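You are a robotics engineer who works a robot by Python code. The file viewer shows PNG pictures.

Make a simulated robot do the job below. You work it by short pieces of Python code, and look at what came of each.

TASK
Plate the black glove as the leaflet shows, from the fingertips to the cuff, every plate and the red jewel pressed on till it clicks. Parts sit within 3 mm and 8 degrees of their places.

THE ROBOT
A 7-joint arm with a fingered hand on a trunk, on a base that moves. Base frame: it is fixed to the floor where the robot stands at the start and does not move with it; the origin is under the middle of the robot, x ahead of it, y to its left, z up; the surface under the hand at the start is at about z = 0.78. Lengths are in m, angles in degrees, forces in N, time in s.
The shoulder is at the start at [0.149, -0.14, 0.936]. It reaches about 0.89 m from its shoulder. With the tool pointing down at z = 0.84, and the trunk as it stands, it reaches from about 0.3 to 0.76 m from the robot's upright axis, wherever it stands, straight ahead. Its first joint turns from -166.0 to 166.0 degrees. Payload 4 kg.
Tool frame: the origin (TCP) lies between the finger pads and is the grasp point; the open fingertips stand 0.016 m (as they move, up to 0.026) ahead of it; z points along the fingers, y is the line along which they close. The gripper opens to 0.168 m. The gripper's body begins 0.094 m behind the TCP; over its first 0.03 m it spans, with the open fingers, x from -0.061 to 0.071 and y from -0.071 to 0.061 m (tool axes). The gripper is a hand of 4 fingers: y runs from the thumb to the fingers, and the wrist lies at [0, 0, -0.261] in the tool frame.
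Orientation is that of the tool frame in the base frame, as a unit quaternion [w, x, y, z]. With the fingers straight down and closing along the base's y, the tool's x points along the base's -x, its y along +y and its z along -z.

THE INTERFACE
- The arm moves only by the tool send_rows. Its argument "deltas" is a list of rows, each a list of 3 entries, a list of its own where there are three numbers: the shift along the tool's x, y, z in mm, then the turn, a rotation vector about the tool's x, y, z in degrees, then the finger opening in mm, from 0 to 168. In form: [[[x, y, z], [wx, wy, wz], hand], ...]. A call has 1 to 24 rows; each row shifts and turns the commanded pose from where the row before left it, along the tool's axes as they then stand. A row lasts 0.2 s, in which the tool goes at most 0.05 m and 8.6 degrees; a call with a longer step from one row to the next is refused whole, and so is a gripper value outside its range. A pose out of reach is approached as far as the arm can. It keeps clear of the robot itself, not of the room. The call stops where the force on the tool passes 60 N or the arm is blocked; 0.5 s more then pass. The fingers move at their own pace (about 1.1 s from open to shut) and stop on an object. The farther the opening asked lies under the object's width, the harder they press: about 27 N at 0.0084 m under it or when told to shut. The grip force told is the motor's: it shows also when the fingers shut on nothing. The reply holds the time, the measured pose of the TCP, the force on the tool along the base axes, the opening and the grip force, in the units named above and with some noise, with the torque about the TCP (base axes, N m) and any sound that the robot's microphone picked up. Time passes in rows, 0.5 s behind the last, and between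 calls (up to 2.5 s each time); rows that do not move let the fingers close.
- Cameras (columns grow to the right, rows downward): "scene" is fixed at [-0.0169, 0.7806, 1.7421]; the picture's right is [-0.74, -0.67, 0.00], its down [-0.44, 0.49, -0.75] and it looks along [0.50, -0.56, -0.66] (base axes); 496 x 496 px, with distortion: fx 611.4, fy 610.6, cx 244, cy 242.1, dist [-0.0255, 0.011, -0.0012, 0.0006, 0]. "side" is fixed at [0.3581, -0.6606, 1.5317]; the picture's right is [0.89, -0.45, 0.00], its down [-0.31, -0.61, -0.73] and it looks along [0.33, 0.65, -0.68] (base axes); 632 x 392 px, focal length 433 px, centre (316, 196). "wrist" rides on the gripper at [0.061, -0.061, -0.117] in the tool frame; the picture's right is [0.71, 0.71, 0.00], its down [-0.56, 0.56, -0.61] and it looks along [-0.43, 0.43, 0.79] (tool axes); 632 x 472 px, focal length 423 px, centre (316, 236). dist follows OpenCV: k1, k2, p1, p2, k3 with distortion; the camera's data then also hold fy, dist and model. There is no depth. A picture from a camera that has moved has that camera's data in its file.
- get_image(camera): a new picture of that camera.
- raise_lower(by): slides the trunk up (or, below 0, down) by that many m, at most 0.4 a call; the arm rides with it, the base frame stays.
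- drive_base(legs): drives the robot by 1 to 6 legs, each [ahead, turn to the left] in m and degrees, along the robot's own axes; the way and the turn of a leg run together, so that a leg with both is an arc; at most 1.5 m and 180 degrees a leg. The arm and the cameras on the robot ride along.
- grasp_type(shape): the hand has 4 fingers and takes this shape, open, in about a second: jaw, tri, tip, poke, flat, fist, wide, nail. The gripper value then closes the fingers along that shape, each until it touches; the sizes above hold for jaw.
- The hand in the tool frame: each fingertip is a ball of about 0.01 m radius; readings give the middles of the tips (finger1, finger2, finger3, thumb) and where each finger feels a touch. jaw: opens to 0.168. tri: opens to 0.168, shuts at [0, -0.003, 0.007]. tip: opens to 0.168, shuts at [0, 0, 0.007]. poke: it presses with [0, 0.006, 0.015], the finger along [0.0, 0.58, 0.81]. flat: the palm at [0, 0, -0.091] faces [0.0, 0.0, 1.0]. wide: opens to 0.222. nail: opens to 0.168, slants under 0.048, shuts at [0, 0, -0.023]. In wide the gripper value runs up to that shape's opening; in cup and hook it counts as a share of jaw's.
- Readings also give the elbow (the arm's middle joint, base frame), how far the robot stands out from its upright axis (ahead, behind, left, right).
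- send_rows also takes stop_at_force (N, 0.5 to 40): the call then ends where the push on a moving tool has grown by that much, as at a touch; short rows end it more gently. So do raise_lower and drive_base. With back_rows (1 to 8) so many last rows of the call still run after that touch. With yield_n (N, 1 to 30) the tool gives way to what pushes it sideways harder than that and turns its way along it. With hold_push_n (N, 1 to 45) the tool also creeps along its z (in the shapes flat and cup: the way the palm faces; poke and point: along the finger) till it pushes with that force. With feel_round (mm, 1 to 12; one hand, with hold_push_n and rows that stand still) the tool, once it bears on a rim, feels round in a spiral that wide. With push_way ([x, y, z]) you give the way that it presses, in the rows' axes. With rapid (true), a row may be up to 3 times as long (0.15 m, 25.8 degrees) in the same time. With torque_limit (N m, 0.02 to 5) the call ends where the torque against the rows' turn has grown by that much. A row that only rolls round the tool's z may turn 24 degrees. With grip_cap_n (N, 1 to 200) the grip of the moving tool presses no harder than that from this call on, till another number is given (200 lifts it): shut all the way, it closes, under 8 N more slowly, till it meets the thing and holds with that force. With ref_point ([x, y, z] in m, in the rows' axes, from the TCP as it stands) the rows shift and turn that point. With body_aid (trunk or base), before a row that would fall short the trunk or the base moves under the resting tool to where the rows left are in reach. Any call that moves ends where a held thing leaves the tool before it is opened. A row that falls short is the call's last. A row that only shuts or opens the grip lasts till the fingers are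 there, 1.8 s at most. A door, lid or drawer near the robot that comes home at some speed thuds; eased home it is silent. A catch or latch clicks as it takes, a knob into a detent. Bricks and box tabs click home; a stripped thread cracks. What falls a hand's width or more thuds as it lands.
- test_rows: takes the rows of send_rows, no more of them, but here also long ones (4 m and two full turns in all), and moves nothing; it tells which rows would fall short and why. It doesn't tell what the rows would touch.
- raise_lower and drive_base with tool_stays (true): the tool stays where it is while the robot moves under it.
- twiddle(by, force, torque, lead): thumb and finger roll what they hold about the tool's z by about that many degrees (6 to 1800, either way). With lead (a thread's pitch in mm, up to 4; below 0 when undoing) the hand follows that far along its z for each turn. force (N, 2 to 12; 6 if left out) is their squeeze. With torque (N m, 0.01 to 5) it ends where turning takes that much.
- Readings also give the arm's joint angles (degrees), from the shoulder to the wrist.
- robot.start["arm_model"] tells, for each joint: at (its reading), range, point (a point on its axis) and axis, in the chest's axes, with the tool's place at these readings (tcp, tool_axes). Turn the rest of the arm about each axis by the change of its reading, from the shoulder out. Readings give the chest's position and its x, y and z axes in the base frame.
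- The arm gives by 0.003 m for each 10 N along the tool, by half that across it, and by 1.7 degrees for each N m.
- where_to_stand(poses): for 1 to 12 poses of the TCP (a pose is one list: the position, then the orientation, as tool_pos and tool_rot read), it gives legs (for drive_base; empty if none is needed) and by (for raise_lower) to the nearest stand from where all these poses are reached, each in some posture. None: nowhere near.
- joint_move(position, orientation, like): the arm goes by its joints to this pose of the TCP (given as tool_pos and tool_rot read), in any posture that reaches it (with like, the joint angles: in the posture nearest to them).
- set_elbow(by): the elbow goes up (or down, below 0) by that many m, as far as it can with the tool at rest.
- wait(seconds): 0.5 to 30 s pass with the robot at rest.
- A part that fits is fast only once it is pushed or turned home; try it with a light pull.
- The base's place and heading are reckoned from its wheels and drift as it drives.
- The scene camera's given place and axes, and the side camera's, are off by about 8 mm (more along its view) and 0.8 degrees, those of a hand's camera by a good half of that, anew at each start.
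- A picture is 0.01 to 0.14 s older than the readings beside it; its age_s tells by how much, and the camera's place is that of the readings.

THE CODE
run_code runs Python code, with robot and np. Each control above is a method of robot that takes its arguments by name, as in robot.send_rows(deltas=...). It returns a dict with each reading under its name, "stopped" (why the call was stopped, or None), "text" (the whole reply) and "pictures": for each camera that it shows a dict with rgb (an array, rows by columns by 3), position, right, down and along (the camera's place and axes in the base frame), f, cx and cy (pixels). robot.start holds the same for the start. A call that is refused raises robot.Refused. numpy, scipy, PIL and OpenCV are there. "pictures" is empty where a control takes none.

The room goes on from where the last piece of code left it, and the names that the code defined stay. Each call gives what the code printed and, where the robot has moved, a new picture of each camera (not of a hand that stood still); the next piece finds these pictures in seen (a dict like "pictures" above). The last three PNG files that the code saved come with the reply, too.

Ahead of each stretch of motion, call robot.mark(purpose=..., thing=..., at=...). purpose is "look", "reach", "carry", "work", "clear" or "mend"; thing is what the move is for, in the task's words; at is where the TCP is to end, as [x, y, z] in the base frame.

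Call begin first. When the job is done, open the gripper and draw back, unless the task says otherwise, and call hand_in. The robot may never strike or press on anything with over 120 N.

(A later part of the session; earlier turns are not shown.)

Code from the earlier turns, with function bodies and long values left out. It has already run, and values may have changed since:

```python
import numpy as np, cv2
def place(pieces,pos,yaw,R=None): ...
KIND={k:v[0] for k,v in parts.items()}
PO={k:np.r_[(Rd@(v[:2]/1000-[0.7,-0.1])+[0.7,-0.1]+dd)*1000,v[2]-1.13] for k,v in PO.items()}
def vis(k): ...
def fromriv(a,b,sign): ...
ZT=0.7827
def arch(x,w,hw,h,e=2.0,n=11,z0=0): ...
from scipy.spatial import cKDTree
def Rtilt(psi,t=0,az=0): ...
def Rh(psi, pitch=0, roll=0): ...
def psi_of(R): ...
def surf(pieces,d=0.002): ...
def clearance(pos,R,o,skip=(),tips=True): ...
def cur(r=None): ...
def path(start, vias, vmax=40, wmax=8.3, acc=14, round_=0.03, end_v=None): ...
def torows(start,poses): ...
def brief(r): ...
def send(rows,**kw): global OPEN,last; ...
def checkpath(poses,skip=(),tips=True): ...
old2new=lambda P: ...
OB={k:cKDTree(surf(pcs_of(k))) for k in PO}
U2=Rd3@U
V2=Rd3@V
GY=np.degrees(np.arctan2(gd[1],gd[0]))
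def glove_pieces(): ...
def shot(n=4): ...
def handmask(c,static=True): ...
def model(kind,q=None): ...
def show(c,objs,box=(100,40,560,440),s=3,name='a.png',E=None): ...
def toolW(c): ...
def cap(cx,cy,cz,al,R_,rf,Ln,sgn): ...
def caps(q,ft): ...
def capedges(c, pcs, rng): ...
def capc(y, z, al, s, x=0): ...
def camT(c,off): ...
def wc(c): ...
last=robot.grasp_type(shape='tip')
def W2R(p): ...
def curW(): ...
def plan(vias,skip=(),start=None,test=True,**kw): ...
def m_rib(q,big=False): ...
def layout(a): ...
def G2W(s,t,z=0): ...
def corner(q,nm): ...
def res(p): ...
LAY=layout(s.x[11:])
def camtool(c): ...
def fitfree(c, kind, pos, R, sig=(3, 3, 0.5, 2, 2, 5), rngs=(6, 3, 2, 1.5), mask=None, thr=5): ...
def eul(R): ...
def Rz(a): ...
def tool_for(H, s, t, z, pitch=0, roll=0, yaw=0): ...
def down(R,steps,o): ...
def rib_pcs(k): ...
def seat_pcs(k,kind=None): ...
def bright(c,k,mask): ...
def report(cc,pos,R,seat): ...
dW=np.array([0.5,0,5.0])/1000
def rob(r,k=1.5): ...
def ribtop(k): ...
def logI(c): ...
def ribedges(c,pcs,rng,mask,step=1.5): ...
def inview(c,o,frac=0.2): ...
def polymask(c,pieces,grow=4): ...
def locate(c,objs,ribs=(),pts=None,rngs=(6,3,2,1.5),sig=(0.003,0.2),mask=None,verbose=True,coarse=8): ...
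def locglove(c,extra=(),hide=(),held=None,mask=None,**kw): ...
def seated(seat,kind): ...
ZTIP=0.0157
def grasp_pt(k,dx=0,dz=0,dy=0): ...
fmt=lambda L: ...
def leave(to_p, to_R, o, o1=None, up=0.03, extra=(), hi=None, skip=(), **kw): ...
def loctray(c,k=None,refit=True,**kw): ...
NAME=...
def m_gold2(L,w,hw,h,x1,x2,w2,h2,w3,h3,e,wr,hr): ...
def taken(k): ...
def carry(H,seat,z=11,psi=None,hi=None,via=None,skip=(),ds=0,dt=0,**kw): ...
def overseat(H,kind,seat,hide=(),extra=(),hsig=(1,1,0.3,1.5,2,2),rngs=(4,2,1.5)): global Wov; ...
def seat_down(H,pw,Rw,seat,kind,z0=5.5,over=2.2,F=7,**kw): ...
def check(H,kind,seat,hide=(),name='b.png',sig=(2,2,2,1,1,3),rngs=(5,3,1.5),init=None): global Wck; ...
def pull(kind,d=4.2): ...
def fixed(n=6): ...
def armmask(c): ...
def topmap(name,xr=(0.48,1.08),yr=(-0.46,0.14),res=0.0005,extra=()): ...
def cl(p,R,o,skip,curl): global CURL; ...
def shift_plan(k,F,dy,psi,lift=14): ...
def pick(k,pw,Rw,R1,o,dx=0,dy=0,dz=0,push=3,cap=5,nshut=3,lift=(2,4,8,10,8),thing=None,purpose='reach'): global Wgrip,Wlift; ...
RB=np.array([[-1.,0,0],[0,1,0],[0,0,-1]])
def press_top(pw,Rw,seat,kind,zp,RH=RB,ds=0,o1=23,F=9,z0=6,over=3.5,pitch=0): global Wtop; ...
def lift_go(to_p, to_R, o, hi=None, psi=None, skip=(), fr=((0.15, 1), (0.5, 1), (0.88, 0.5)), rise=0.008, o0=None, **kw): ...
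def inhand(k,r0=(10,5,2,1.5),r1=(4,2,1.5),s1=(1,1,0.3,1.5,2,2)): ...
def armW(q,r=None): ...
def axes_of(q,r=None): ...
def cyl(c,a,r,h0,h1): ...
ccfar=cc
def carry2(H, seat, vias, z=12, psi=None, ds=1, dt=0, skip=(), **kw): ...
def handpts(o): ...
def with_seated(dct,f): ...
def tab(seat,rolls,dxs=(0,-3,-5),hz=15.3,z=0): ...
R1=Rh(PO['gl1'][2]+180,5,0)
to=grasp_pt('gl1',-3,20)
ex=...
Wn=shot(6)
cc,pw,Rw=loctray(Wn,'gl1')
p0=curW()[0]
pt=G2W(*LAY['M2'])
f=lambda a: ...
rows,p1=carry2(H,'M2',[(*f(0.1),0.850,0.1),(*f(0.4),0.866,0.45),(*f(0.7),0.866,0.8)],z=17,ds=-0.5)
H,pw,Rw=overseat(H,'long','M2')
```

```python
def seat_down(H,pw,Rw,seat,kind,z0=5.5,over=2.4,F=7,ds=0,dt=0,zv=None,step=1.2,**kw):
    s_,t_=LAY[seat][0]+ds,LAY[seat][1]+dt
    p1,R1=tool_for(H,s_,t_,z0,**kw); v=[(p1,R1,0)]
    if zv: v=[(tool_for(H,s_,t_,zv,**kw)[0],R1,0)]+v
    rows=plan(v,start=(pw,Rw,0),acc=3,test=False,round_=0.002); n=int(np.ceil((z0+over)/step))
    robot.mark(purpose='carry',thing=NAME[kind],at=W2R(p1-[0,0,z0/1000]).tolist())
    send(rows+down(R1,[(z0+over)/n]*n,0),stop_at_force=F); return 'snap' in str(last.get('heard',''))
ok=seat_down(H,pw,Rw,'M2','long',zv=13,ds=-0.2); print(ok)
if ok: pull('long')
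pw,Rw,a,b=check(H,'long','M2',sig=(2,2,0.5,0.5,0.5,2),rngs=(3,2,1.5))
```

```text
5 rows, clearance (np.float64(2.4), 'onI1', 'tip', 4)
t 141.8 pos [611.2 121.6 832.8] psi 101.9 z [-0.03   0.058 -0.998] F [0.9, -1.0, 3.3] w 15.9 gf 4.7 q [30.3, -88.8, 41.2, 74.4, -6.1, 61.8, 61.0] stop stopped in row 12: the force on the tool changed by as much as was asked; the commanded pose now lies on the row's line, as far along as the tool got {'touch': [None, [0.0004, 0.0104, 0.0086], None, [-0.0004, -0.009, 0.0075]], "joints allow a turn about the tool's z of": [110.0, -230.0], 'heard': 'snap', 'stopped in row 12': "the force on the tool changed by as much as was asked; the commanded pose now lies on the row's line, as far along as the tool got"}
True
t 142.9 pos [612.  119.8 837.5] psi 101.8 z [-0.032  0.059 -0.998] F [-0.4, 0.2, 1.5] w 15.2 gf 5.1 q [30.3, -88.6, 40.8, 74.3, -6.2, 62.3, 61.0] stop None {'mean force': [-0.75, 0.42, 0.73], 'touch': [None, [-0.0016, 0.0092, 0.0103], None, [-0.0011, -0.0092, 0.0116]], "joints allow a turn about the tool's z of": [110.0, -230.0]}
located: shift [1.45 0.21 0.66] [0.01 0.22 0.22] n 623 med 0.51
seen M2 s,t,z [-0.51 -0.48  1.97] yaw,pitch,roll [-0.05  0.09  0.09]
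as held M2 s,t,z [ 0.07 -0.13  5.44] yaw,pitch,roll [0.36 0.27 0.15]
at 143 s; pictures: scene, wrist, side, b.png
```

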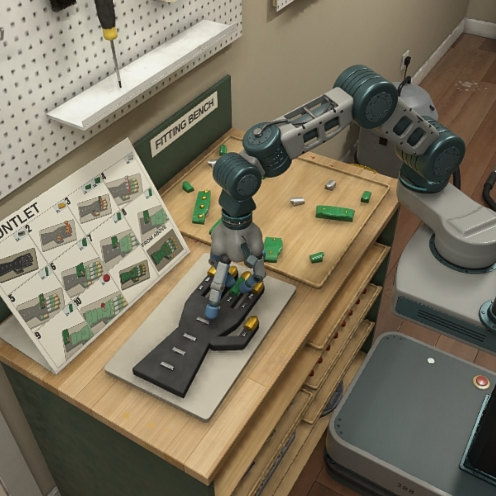

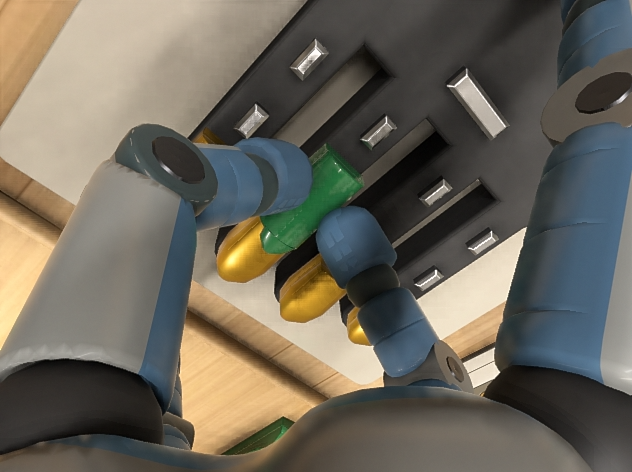

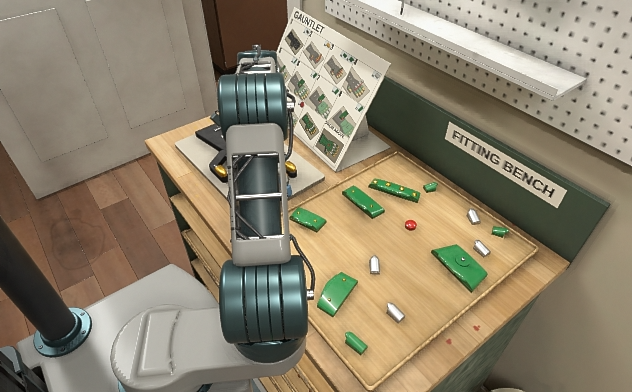

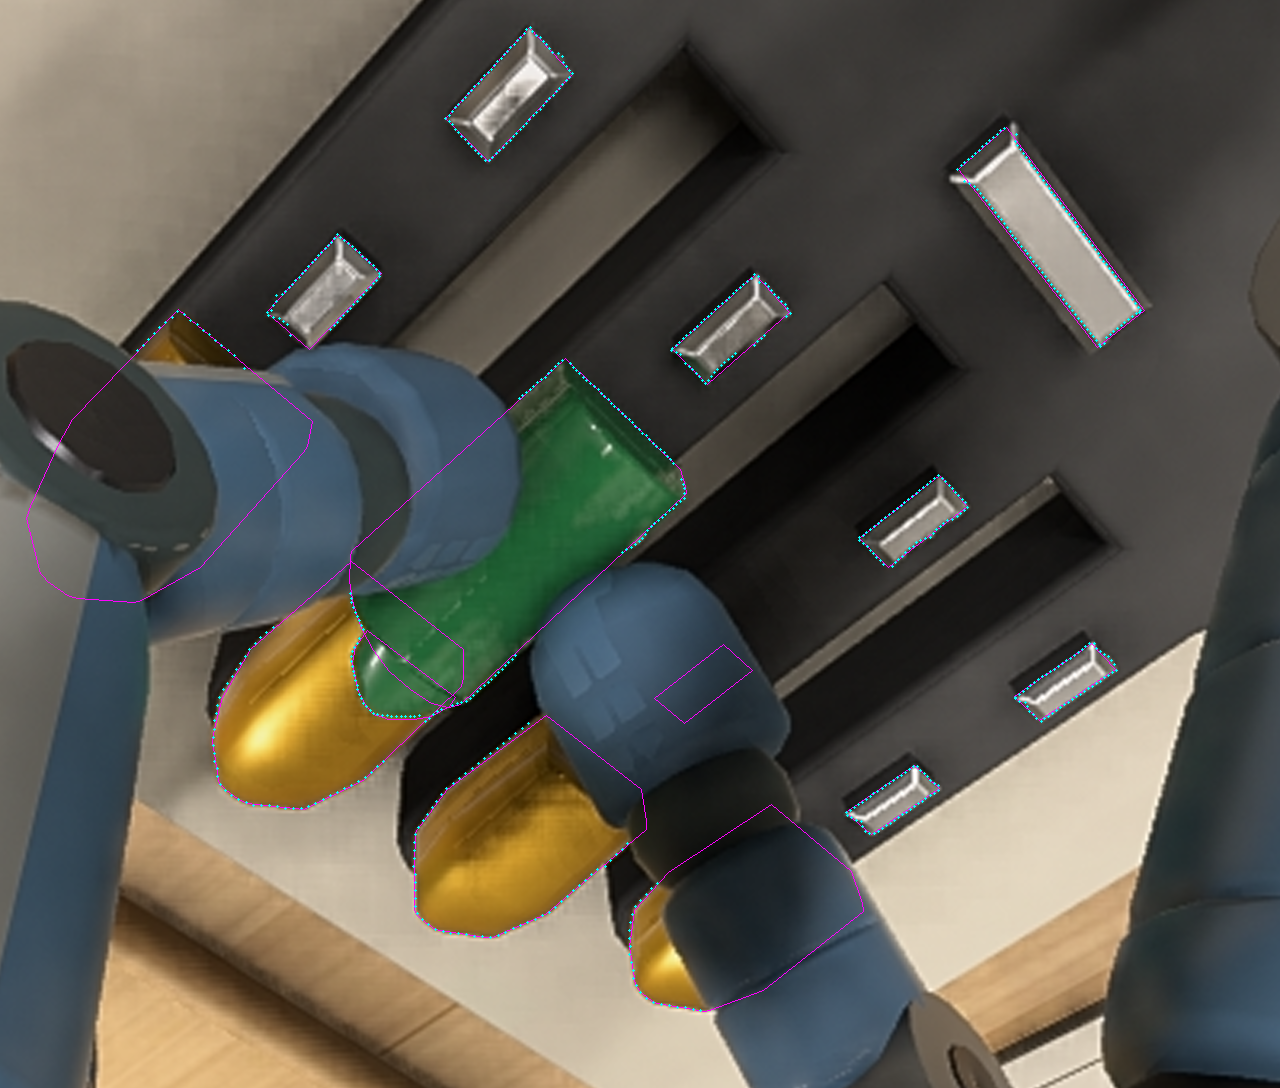

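```python
def verify(c,kind,seat,name='b.png',box=(220,100,420,300),sc=4.5):
    c2=locglove(c,hide=(seat,),mask=handmask(c)|polymask(wc(c),seat_pcs(seat,kind),6))
    a,b,E,p,e=fitfree(c2,kind,G2W(*LAY[seat]),Rz(GY),sig=(2,2,0.01,0.01,0.01,2),rngs=(3,2,1.5),mask=handmask(c)); report(c2,a,b,seat); print('err',round(e,2),len(E))
    if name: show(c2,c2['objs']+[seat_pcs(seat,kind)],box,sc,name)
verify(Wck,'long','M2')
seated('M2','long')
# refit far parts from the far pictures
for k in('gs2','S3','gs3'):
    a,b,E,p,e=fitfree(ccfar,KIND[k],np.r_[PO[k][:2]/1000,ZT],Rz(PO[k][2]),sig=(3,3,0.02,0.05,0.05,5),rngs=(5,3,1.5),mask=ccfar['mask']); print(k,PO[k],p[[0,1,5]].round(2),round(e,2),(a*1000).round(1),psi_of(b))
print(U2,V2)
```

```text
located: shift [1.45 0.21 0.66] [0.01 0.22 0.22] n 624 med 0.51
M2 s,t,z [0.12 0.39 0.  ] yaw,pitch,roll [0.01 0.   0.  ]
err 0.68 124
gs2 [972.3679 -93.4338 -13.2241] [-0.83 -0.14  0.02] 0.54 [971.5 -93.4 782.7] -13.206082416960328
S3 [ 996.2656 -224.9887   71.4273] [ 0.01 -0.29 -0.6 ] 0.25 [ 996.5 -225.1  782.7] 70.82553361607171
gs3 [1018.2956 -281.5601  -51.7422] [-0.01 -1.87  1.65] 0.41 [1016.8 -282.7  782.7] -50.09050235442328
[0.9856 0.1689 0.    ] [-0.1689  0.9856  0.    ]
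at 143 s; pictures: b.png
```

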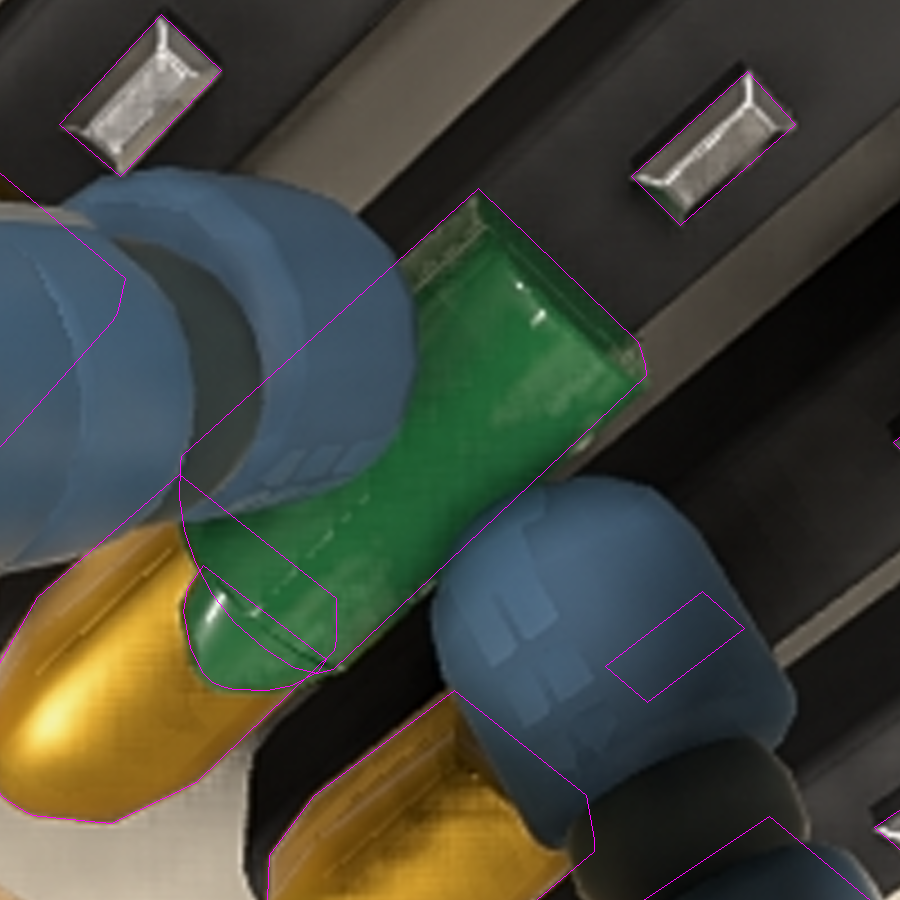

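```python
PO['gs2']=np.array([971.5,-93.4,-13.2]); PO['gs3']=np.array([1016.8,-282.7,-50.1]); PO['S3']=np.array([996.5,-225.1,70.8])
def r2(a): c,s_=np.cos(a),np.sin(a); return np.array([[c,-s_],[s_,c]])
def simpush(pose,way,hl=12.45,hw=9.0,r=7.8,rho=15,mu=1.0,com=1.0,step=0.1):
    # way: list of (x,y,psi,D) in mm; quasi-static push by two round tips
    x=np.array(pose[:2],float); th=np.radians(pose[2]); way=np.array(way,float); both=0
    for w0,w1 in zip(way[:-1],way[1:]):
        n=max(2,int((np.linalg.norm(w1[:2]-w0[:2])+abs(w1[3]-w0[3])/2+abs(w1[2]-w0[2])*0.4)/step)); tips=lambda w:[w[:2]+sg_*w[3]/2*np.array([np.sin(np.radians(w[2])),-np.cos(np.radians(w[2]))]) for sg_ in(1,-1)]
        prev=tips(w0)
        for i in range(1,n+1):
            now=tips(w0+(w1-w0)*i/n); hit=0
            for t0,t1 in zip(prev,now):
                Rm=r2(th); q=Rm.T@(t1-x); c=np.clip(q,[-hl,-hw],[hl,hw]); dv=q-c; dist=np.linalg.norm(dv)
                if dist>=r or dist<1e-9: continue
                hit+=1; nn=-dv/dist; tt=np.array([-nn[1],nn[0]]); v=nn*(r-dist)+tt*((Rm.T@(t1-t0))@tt); rc=c-[com,0]; pr=np.array([-rc[1],rc[0]])
                M=np.eye(2)+np.outer(pr,pr)/rho**2; f=np.linalg.solve(M,v)
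                if f@nn<=0 or abs(f@tt)>mu*(f@nn): f=nn+np.sign(f@tt)*mu*tt; f=f*(r-dist)/max((M@f)@nn,0.2)
                w=pr@f/rho**2; cm=x+Rm@[com,0]+Rm@f; th+=w; x=cm-r2(th)@[com,0]
            both+=hit==2; prev=now
    return np.r_[x,np.degrees(th)],both
def arcway(pose,psi,D0,D1,xa,L,a0,a1,n=5,gap=3.0):
    Rm=r2(np.radians(pose[2])); A=pose[:2]+Rm@[xa,16.8+gap]; y=np.array([np.sin(np.radians(psi)),-np.cos(np.radians(psi))]); W=[np.r_[A-y*D0/2,psi,D0]]
    for i in range(n):
        a=np.radians(pose[2]-90+a0+(a1-a0)*(i+.5)/n); A=A+(L+gap)/n*np.array([np.cos(a),np.sin(a)]); D=D0+(D1-D0)*(i+1)/n; W.append(np.r_[A-y*D/2,psi,D])
    return W
for xa,L,a0,a1 in((10,25,15,-25),(10,30,15,-30),(11,28,20,-20),(10,30,0,-40),(9,30,25,-20),(11,32,20,-30)):
    W=arcway(PO['gs2'],125,50,50,xa,L,a0,a1)
    res_=[simpush(PO['gs2']+e,W,rho=rho,mu=mu) for rho,mu,e in((15,1,[0,0,0]),(10,1,[0,0,0]),(16,0.5,[0,0,0]),(15,1.5,[0,0,0]),(15,1,[1.5,0,0]),(15,1,[-1.5,0,0]))]
    print(xa,L,a0,a1,W[0].round(1),W[-1].round(1),[(r_[0].round(0).tolist(),int(r_[1])) for r_ in res_])
```

```text
10 25 15 -25 [965.3 -90.7 125.   50. ] [ 956.7 -116.8  125.    50. ] [([961.0, -109.0, -48.0], 0), ([960.0, -106.0, -70.0], 0), ([961.0, -110.0, -45.0], 0), ([961.0, -109.0, -48.0], 0), ([962.0, -111.0, -44.0], 0), ([960.0, -108.0, -51.0], 0)]
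10 30 15 -30 [965.3 -90.7 125.   50. ] [ 953.9 -120.9  125.    50. ] [([958.0, -112.0, -54.0], 0), ([958.0, -108.0, -80.0], 0), ([958.0, -113.0, -50.0], 0), ([958.0, -112.0, -54.0], 0), ([959.0, -114.0, -49.0], 0), ([957.0, -110.0, -58.0], 0)]
11 28 20 -20 [966.3 -91.  125.   50. ] [ 959.3 -120.6  125.    50. ] [([962.0, -110.0, -59.0], 0), ([963.0, -106.0, -85.0], 0), ([962.0, -111.0, -55.0], 0), ([962.0, -110.0, -59.0], 0), ([963.0, -112.0, -55.0], 0), ([962.0, -108.0, -61.0], 0)]
10 30 0 -40 [965.3 -90.7 125.   50. ] [ 947.6 -117.8  125.    50. ] [([952.0, -112.0, -41.0], 0), ([952.0, -109.0, -60.0], 0), ([953.0, -113.0, -38.0], 0), ([952.0, -112.0, -41.0], 0), ([954.0, -114.0, -34.0], 0), ([951.0, -110.0, -46.0], 0)]
9 30 25 -20 [964.3 -90.5 125.   50. ] [ 958.3 -122.1  125.    50. ] [([962.0, -113.0, -58.0], 0), ([962.0, -109.0, -87.0], 0), ([963.0, -114.0, -54.0], 0), ([962.0, -113.0, -58.0], 0), ([963.0, -115.0, -53.0], 0), ([962.0, -111.0, -62.0], 0)]
11 32 20 -30 [966.3 -91.  125.   50. ] [ 955.7 -123.2  125.    50. ] [([959.0, -112.0, -62.0], 0), ([959.0, -107.0, -93.0], 0), ([959.0, -113.0, -58.0], 0), ([959.0, -112.0, -62.0], 0), ([960.0, -114.0, -58.0], 0), ([958.0, -110.0, -65.0], 0)]
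at 143 s; pictures: none, as the robot has not moved
```

```python
def wayAB(pose,psi0,psi1,D0,D1,start,moves):
    Rm=r2(np.radians(pose[2])); A=pose[:2]+Rm@np.array(start,float); W=[]; n=len(moves)
    for i in range(n+1):
        f=i/n; psi=psi0+(psi1-psi0)*f; D=D0+(D1-D0)*min(1,f*2); y=np.array([np.sin(np.radians(psi)),-np.cos(np.radians(psi))]); W.append(np.r_[A-y*D/2,psi,D])
        if i<n: a=np.radians(pose[2]+moves[i][1]); A=A+moves[i][0]*np.array([np.cos(a),np.sin(a)])
    return W
W=wayAB(PO['gs2'],127,125,58,51,(13.5,20.5),[(6,-115),(6,-75),(6,-82),(6,-95),(6,-105)])
res_=[simpush(PO['gs2']+e,W,rho=rho,mu=mu) for rho,mu,e in((15,1,[0,0,0]),(10,1,[0,0,0]),(16,0.5,[0,0,0]),(15,1.5,[0,0,0]),(15,1,[1.5,0,0]),(15,1,[-1.5,0,0]))]
print([(r_[0].round(0).tolist(),int(r_[1])) for r_ in res_])
CURL=0
for w in W: print(w.round(1),fmt(clearance(np.r_[w[:2]/1000,ZT+ZTIP+0.0025],Rh(w[2],1.5),w[3]-20,skip=('gs2','tray')))[:4])
for yaw in(-50,-55,-65,-78):
  for pit in(0,2):
    g=np.r_[0.962,-0.109,ZT+ZTIP]; out=[]
    for o,cu,dz in((31,0,0),(16,1,0),(16,2,6)):
        CURL=cu; out.append(fmt(clearance(g+[0,0,dz/1000],Rh(yaw+180,pit),o,skip=('gs2',)))[0])
    print(yaw,pit,out)
CURL=0
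R1=Rh(125,1.5); to=np.r_[W[0][:2]/1000+[-0.002,0],ZT+ZTIP+0.024]
ex=[(np.array([0.73,0.015,0.856]),Rh(111),38),(np.array([0.86,-0.06,0.840]),Rh(120),38),(np.array([0.945,-0.091,0.830]),R1,38)]
rows=leave(to,R1,38,o1=22,up=0.028,hi=0.862,extra=ex,skip=('onM2','glove','ribs','onI1'))
```

```text
[([963.0, -109.0, -54.0], 0), ([964.0, -105.0, -78.0], 0), ([964.0, -110.0, -51.0], 0), ([963.0, -109.0, -54.0], 0), ([964.0, -110.0, -52.0], 0), ([963.0, -108.0, -56.0], 0)]
[966.2 -94.  127.   58. ] [(1.7, 'Kn', 'tip'), (10.9, 'backboard', 'idle'), (11.8, 'rimb', 'tip'), (18.5, 'tray', 'idle')]
[963.5 -97.7 126.6  55.2] [(2.4, 'Kn', 'tip'), (13.1, 'rimb', 'idle'), (15.0, 'backboard', 'idle'), (18.5, 'tray', 'idle')]
[ 964.7 -102.7  126.2   52.4] [(6.5, 'Kn', 'tip'), (13.0, 'rimb', 'idle'), (15.4, 'backboard', 'idle'), (18.5, 'tray', 'idle')]
[ 964.6 -108.1  125.8   51. ] [(10.2, 'Kn', 'tip'), (13.0, 'rimb', 'idle'), (17.2, 'backboard', 'idle'), (18.5, 'tray', 'idle')]
[ 962.6 -113.7  125.4   51. ] [(12.7, 'Kn', 'tip'), (13.4, 'rimb', 'idle'), (18.2, 'S3', 'idle'), (18.5, 'tray', 'idle')]
[ 959.7 -118.8  125.    51. ] [(14.3, 'Kn', 'tip'), (14.5, 'rimb', 'idle'), (15.9, 'S3', 'idle'), (18.5, 'tray', 'idle')]
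-50 0 [(8.8, 'Kn', 'idle'), (1.1, 'Kn', 'idle'), (-0.4, 'Kn', 'idle')]
-50 2 [(9.9, 'rimb', 'idle'), (1.7, 'rimb', 'idle'), (1.5, 'rimb', 'idle')]
-55 0 [(8.3, 'Kn', 'tip'), (7.7, 'rimb', 'idle'), (6.5, 'Kn', 'idle')]
-55 2 [(8.1, 'Kn', 'tip'), (4.1, 'rimb', 'idle'), (5.6, 'tray', 'idle')]
-65 0 [(3.9, 'Kn', 'tip'), (-4.5, 'S3', 'idle'), (-6.2, 'S3', 'idle')]
-65 2 [(3.0, 'S3', 'idle'), (-7.6, 'S3', 'idle'), (-7.7, 'S3', 'idle')]
-78 0 [(-1.3, 'Kn', 'tip'), (-1.1, 'S3', 'idle'), (0.3, 'S3', 'idle')]
-78 2 [(-1.5, 'Kn', 'tip'), (-4.4, 'S3', 'idle'), (-1.7, 'S3', 'idle')]
14 rows, clearance (np.float64(12.1), 'gs2', 'tip', 13)
every row is in reach
at 143 s; pictures: scene, wrist, side
```

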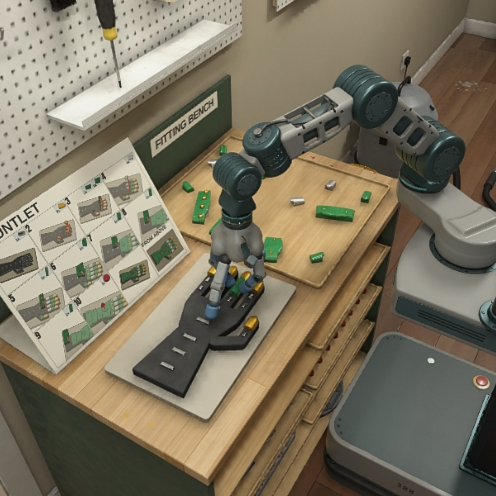

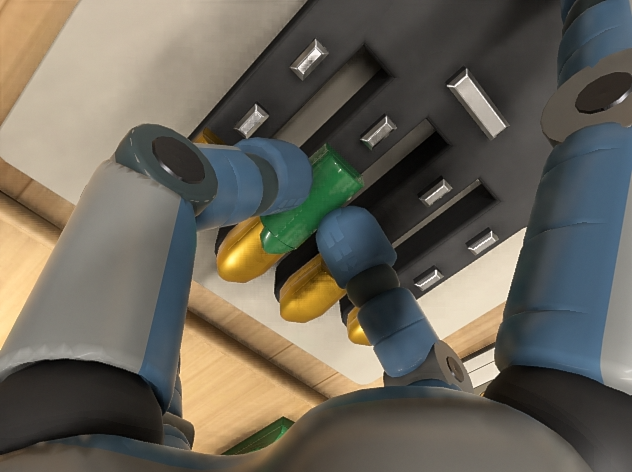

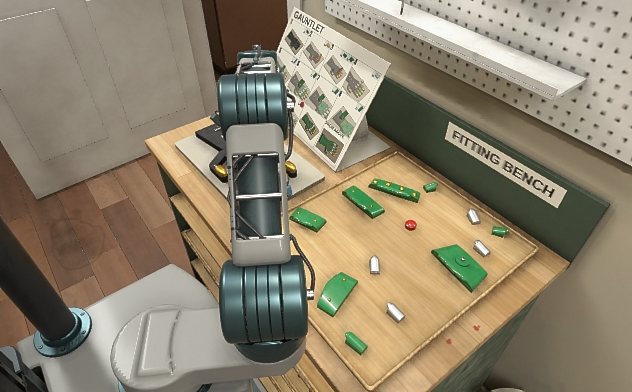

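```python
robot.mark(purpose='reach',thing='short green finger plate',at=W2R(to).tolist())
send(rows)
Wn=shot(6); cc,pw,Rw=loctray(Wn,'gs2')
show(cc,cc['objs'],(0,0,632,472),2.2,'a.png',cc['E']); print(PO['gs2'])
```

```text
t 146.9 pos [962.7 -92.9 827.8] psi 125.0 z [-0.014  0.021 -1.   ] F [0.2, -0.7, 0.3] w 37.7 gf 0.1 q [9.8, -18.3, 65.3, 31.7, -11.6, 83.4, -5.8] stop None {"joints allow a turn about the tool's z of": [190.0, -180.0]}
located: shift [ 0.1  -1.44  3.09] [-0.01  0.03  0.15] n 195 med 0.31
gs2 moved by [ 0.09 -0.25  2.42] err 0.33 131
tool [963.  -94.4 826.2] 125.0 [-0.013  0.019 -1.   ] dW [-0.3  1.5  1.6]
[971.533  -93.6683 -10.7836]
at 147 s; pictures: scene, wrist, side, a.png
```

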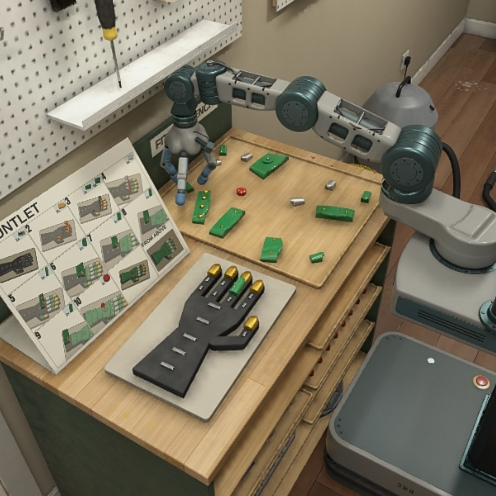

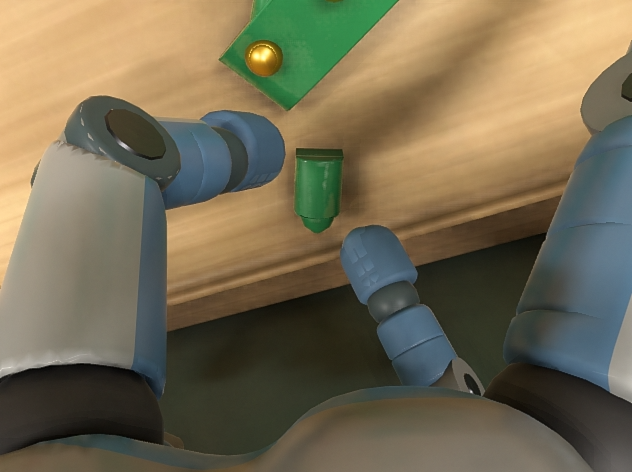

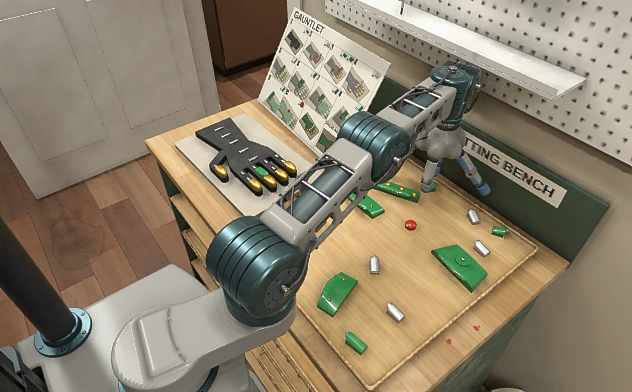

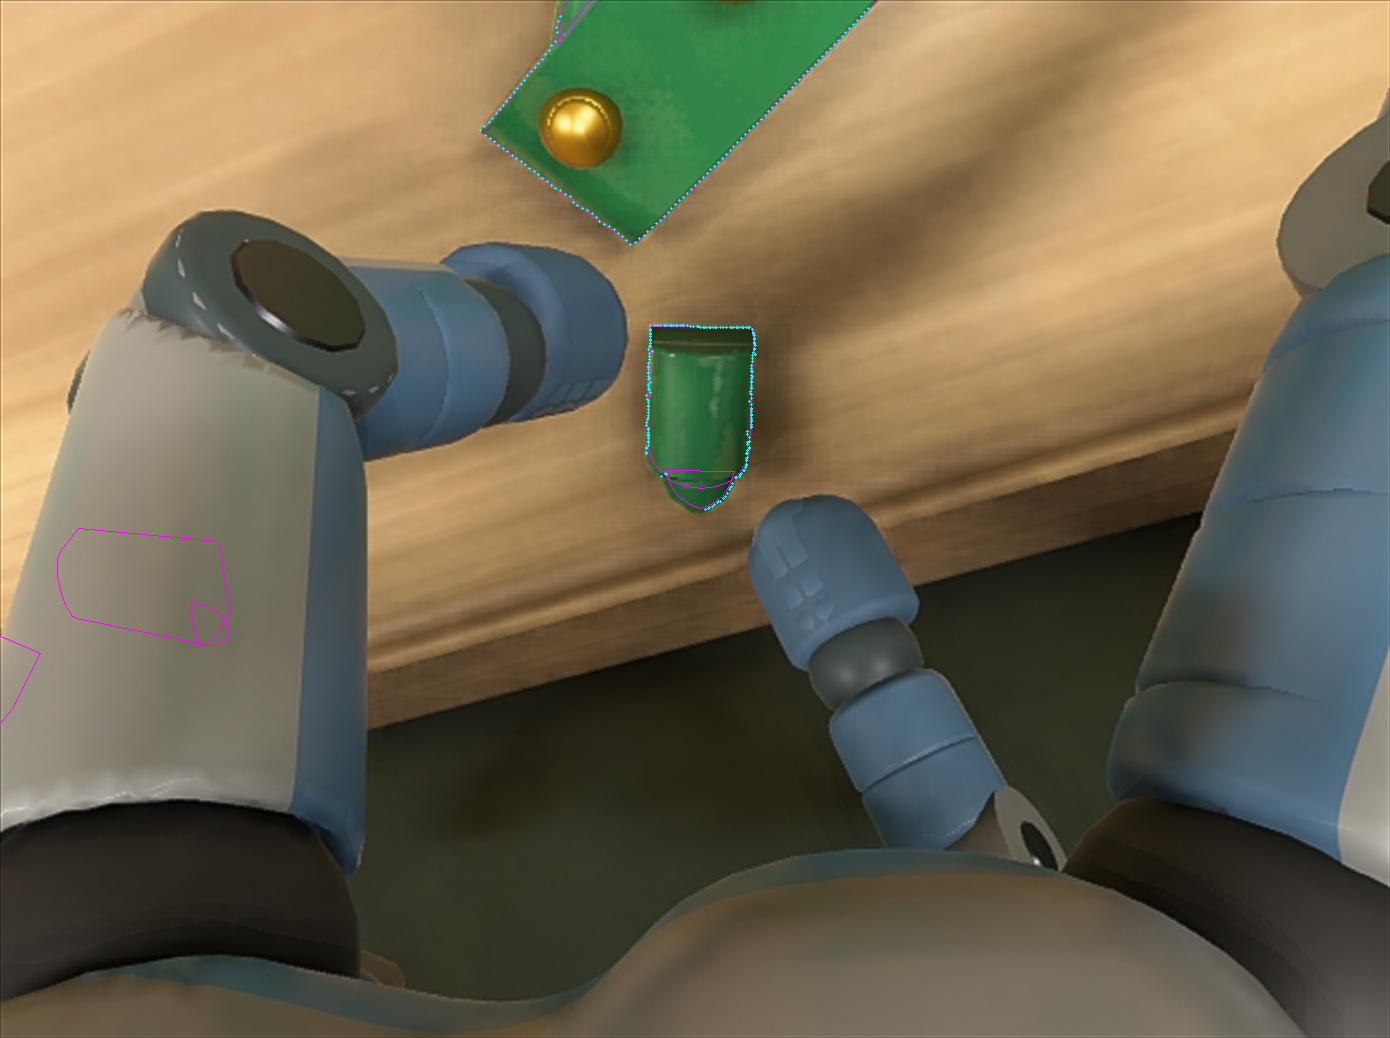

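```python
def locrel(c,k,init=None,dz=4.9,sig=(3,3,0.02,0.05,0.05,5),rngs=(6,3,2,1.5),others=(),name='a.png',moved=False,off0=(0,0),thr=5):
    # tool height from the readings (dz from touching the tray); parts lie on the tray
    global dW
    old=dW.copy(); dW=np.array([0.0005-off0[0]/1000,-off0[1]/1000,dz/1000])
    try: cc=wc(c); pw,Rw=toolW(cc)
    finally: dW=old
    m=handmask(c); Es=[]; objs=[]
    for j in (k,)+tuple(others):
        q=np.array(init if (init is not None and j==k) else PO[j],float)
        a,b,E,p,e=fitfree(cc,KIND[j],np.r_[q[:2]/1000,ZT],Rz(q[2]),sig=sig,rngs=rngs,mask=m,thr=thr); r_=np.array([a[0]*1000,a[1]*1000,(psi_of(b)+180)%360-180]); Es.append(E); objs.append(place(model(KIND[j]),a,0,b))
        print(j,r_.round(1),'diff',(r_-q).round(1),'err',round(e,2),len(E))
        if j==k: out=r_
    print('tool',(pw*1000).round(1),round(psi_of(Rw)%360,1),Rw[:,2].round(3))
    if name: show(cc,objs,(190,40,450,300),4,name,Es)
    return out,pw,Rw
q,pw,Rw=locrel(Wn,'gs2',init=[971.5,-93.4,-13.2],others=('Kn',),sig=(3,3,0.02,0.05,0.05,1.5),thr=3)
```

```text
gs2 [970.1 -92.2 -11.8] diff [-1.4  1.2  1.4] err 0.47 153
Kn [ 889.3  -58.  -144. ] diff [-1.3  2.   0.2] err 0.27 198
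tool [962.9 -92.9 823.2] 124.8 [-0.013  0.019 -1.   ]
at 147 s; pictures: a.png
```

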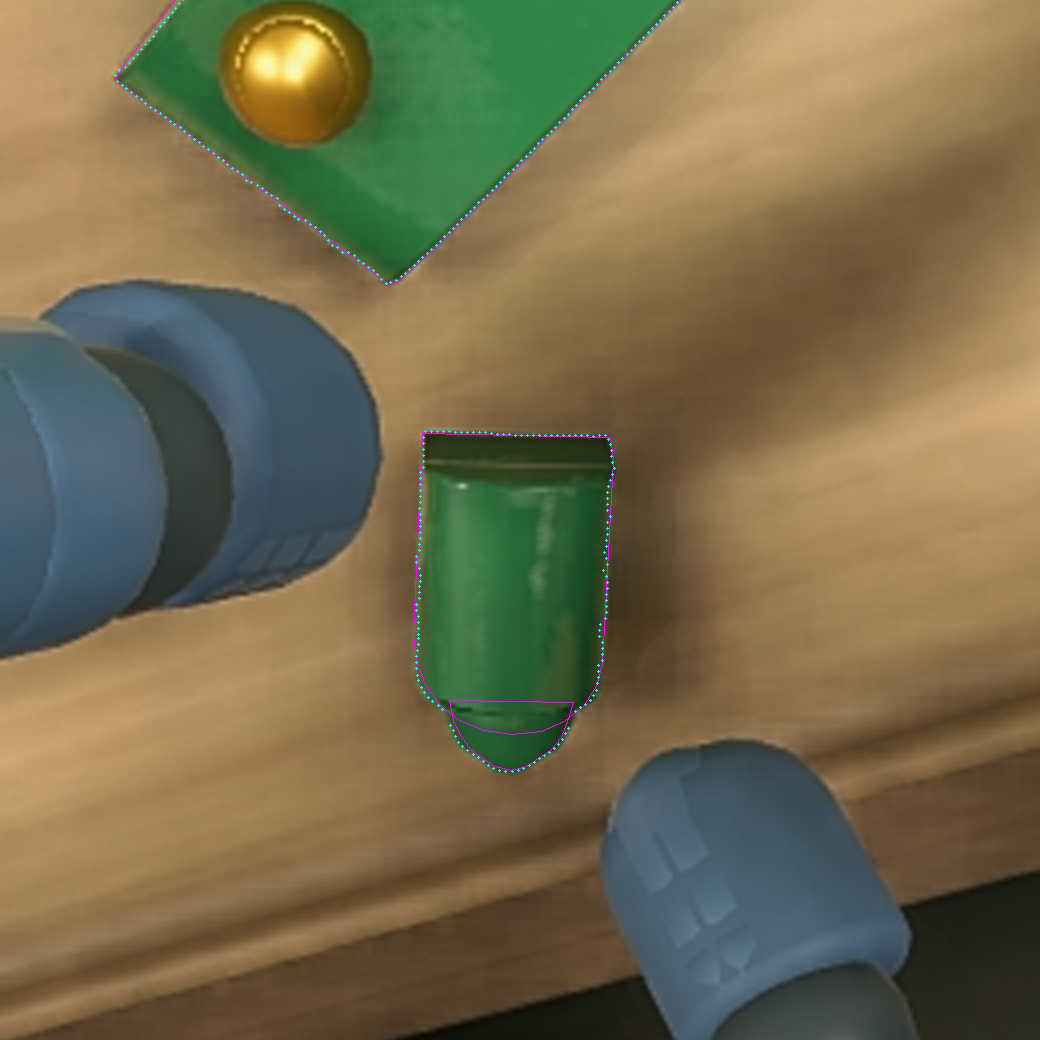

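```python
OFF=(1.35,-1.5); pw=pw+np.r_[OFF,0]/1000; PO['gs2']=np.array([971.45,-93.7,-12.2])
W=wayAB(PO['gs2'],127,125,58,51,(13.0,20.3),[(6,-115),(6,-75),(6,-82),(6,-95),(6,-105)])
zs=ZT+ZTIP+0.0025; PW=[(np.r_[w[:2]/1000,zs],Rh(w[2],1.0),float(w[3]-20)) for w in W]
rows=plan([(np.r_[PW[0][0][:2],zs+0.013],PW[0][1],38),(PW[0][0],PW[0][1],38)],start=(pw,Rw,38),skip=('gs2',),acc=6,round_=0.003,test=False)
PW2=[(PW[1][0],PW[1][1],35),(PW[2][0],PW[2][1],31),(PW[3][0],PW[3][1],31),(PW[4][0],PW[4][1],31)]
rows+=torows(PW[0][:2],PW2)
robot.mark(purpose='work',thing='short green finger plate',at=W2R(PW[4][0]).tolist())
send(rows)
pred,_=simpush(PO['gs2'],W[:5]); print('pred',pred.round(1))
Wsw=shot(4); q,pw,Rw=locrel(Wsw,'gs2',init=pred,others=('Kn',),sig=(4,4,0.02,0.05,0.05,10),rngs=(12,6,3,1.5),off0=OFF,thr=3)
```

```text
4 rows, clearance (np.float64(1.2), 'Kn', 'tip', 3)
t 148.8 pos [ 961.  -113.4  806.4] psi 125.2 z [-0.008  0.011 -1.   ] F [0.2, 0.6, 0.0] w 31.0 gf 0.0 q [20.1, -30.7, 68.0, 31.5, -4.8, 80.7, -10.9] stop None {"joints allow a turn about the tool's z of": [190.0, -190.0]}
pred [ 966.1 -106.2  -44.2]
gs2 [ 964.1 -109.6  -42. ] diff [-2.  -3.4  2.2] err 0.48 158
Kn [ 890.   -59.6 -144.6] diff [-0.5  0.4 -0.4] err 0.18 247
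tool [ 961.8 -114.2  801.2] 125.4 [-0.007  0.011 -1.   ]
at 149 s; pictures: scene, wrist, side, a.png
```

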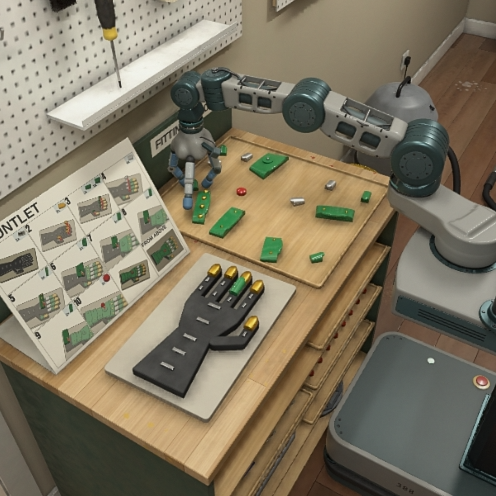

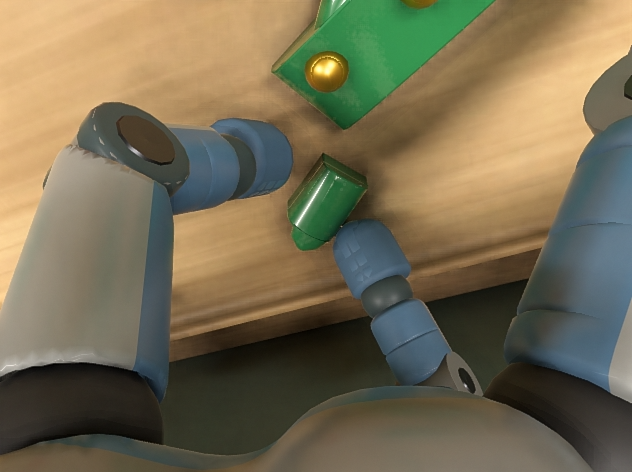

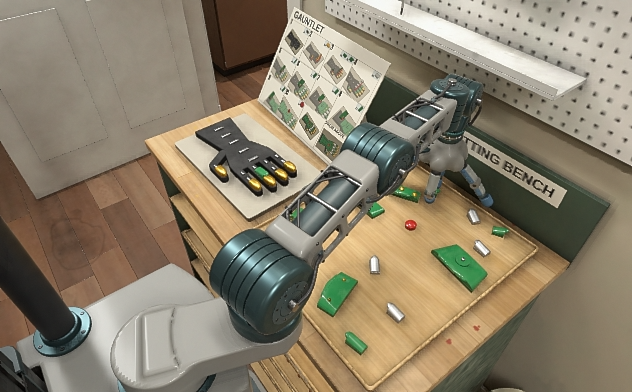

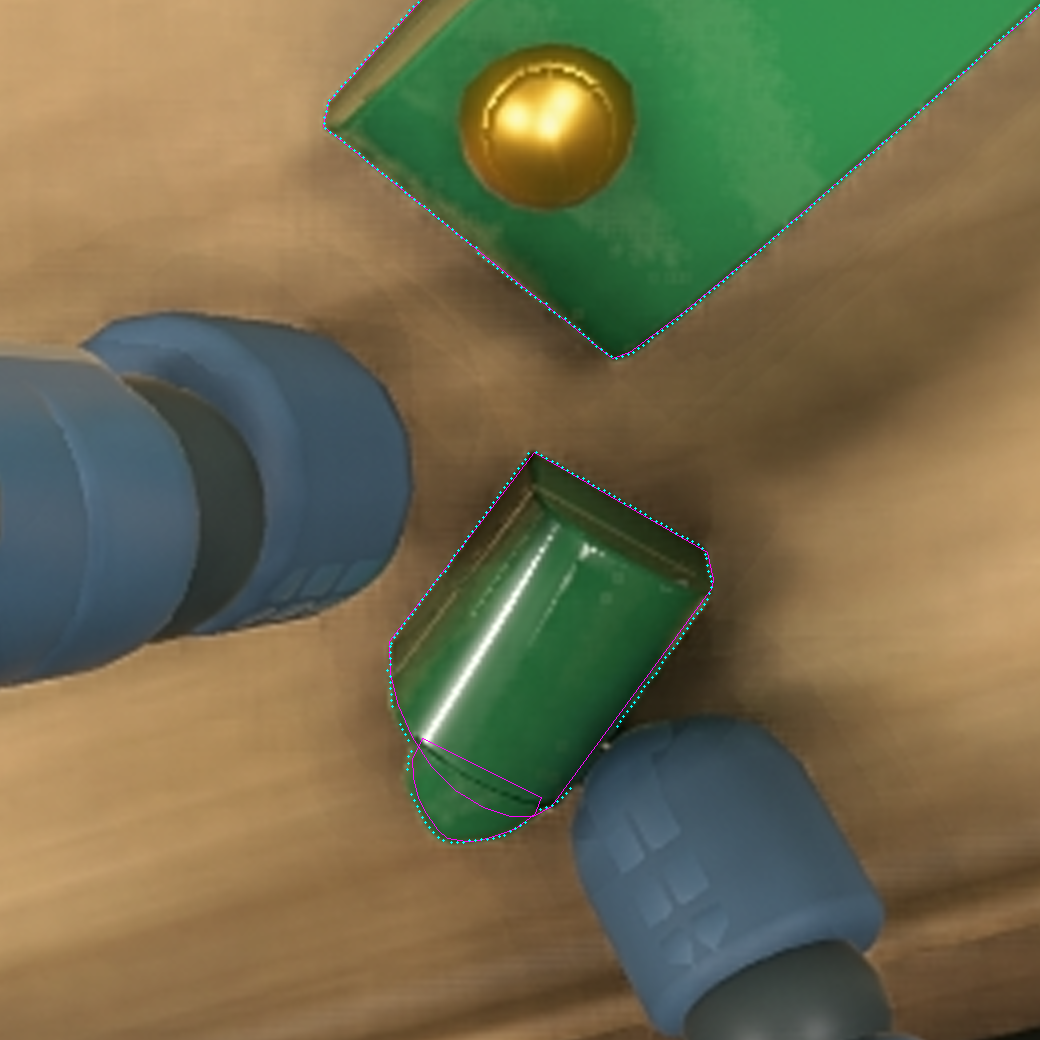

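```python
PO['gs2']=q+[0.3,-0.3,0]; pw=pw+[0.0003,-0.0003,0]; OFF=(1.65,-1.8)
w0=np.r_[pw[:2]*1000,psi_of(Rw)%360,51]; dirv=lambda a:np.array([np.cos(np.radians(a)),np.sin(np.radians(a))])
W=[w0,np.r_[w0[:2]+4*dirv(-42-72),126,51],np.r_[w0[:2]+4*dirv(-42-72)+4*dirv(-42-78),126.5,51]]
for r_ in(9.5,10.5): print(simpush(PO['gs2'],W,r=r_,hw=9.3))
pred=simpush(PO['gs2'],W,r=10.3,hw=9.3)[0]
g=np.r_[(pred[:2]-0.5*dirv(pred[2]))/1000,ZT+ZTIP+0.0015]; R1=Rh(127.5,1.0)
for o,cu,dz in((31,0,0),(16,1,-1.5),(16,2,5)):
    CURL=cu; print(fmt(clearance(g+[0,0,dz/1000],R1,o,skip=('gs2',)))[:3])
CURL=0
```

```text
(array([ 960.7857, -113.9376,  -50.5984]), 0)
(array([ 960.235 , -114.6819,  -51.6972]), 0)
[(12.1, 'Kn', 'tip'), (13.2, 'rimb', 'idle'), (18.6, 'tray', 'idle')]
[(2.9, 'Kn', 'idle'), (5.2, 'rimb', 'idle'), (9.2, 'tray', 'idle')]
[(1.3, 'Kn', 'idle'), (6.8, 'rimb', 'idle'), (7.9, 'tray', 'idle')]
at 149 s; pictures: none, as the robot has not moved
```

```python
R1=Rh(125.5,1.0)
for o,cu,dz in((31,0,0),(16,1,-1.5),(16,2,5),(16,2,15)):
    CURL=cu; print(fmt(clearance(g+[0,0,dz/1000],R1,o,skip=('gs2',)))[:3])
CURL=0
PW=[(np.r_[w[:2]/1000,zs],R1,31) for w in W[1:]]
PW+=[(PW[-1][0],R1,31),((PW[-1][0]+g)/2+R1[:,1]*0.0008,R1,31),(g,R1,31)]
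robot.mark(purpose='work',thing='short green finger plate',at=W2R(g).tolist())
send(torows((pw,Rw),PW))
Wsw=shot(4); q,pw,Rw=locrel(Wsw,'gs2',init=pred,others=('Kn',),sig=(4,4,0.02,0.05,0.05,10),rngs=(10,6,3,1.5),off0=OFF,thr=3)
d_=Rw.T@(np.r_[q[:2]/1000,ZT]-pw); print('part in tool',(d_*1000).round(1),'skew',round(q[2]+180-psi_of(Rw)%360,1))
```

```text
[(11.3, 'Kn', 'tip'), (14.0, 'rimb', 'idle'), (16.2, 'S3', 'idle')]
[(5.1, 'Kn', 'idle'), (6.8, 'rimb', 'idle'), (8.1, 'S3', 'idle')]
[(3.5, 'Kn', 'idle'), (4.9, 'S3', 'idle'), (7.9, 'tray', 'idle')]
[(9.2, 'S3', 'idle'), (11.8, 'Kn', 'idle'), (16.9, 'rimb', 'idle')]
t 150.1 pos [ 958.3 -112.6  804.6] psi 125.2 z [-0.014  0.016 -1.   ] F [-0.3, -0.3, 0.1] w 31.0 gf 0.0 q [20.3, -30.7, 67.4, 32.8, -7.2, 80.3, -8.8] stop None {"joints allow a turn about the tool's z of": [190.0, -190.0]}
gs2 [ 960.1 -114.7  -51.3] diff [-0.3 -0.2  0.2] err 0.6 164
Kn [ 889.5  -60.4 -144.5] diff [-1.1 -0.4 -0.2] err 0.12 261
tool [ 958.6 -114.   800.3] 125.3 [-0.013  0.018 -1.   ]
part in tool [-1.8  0.8 17.5] skew 3.3
at 150 s; pictures: scene, wrist, side, a.png
```

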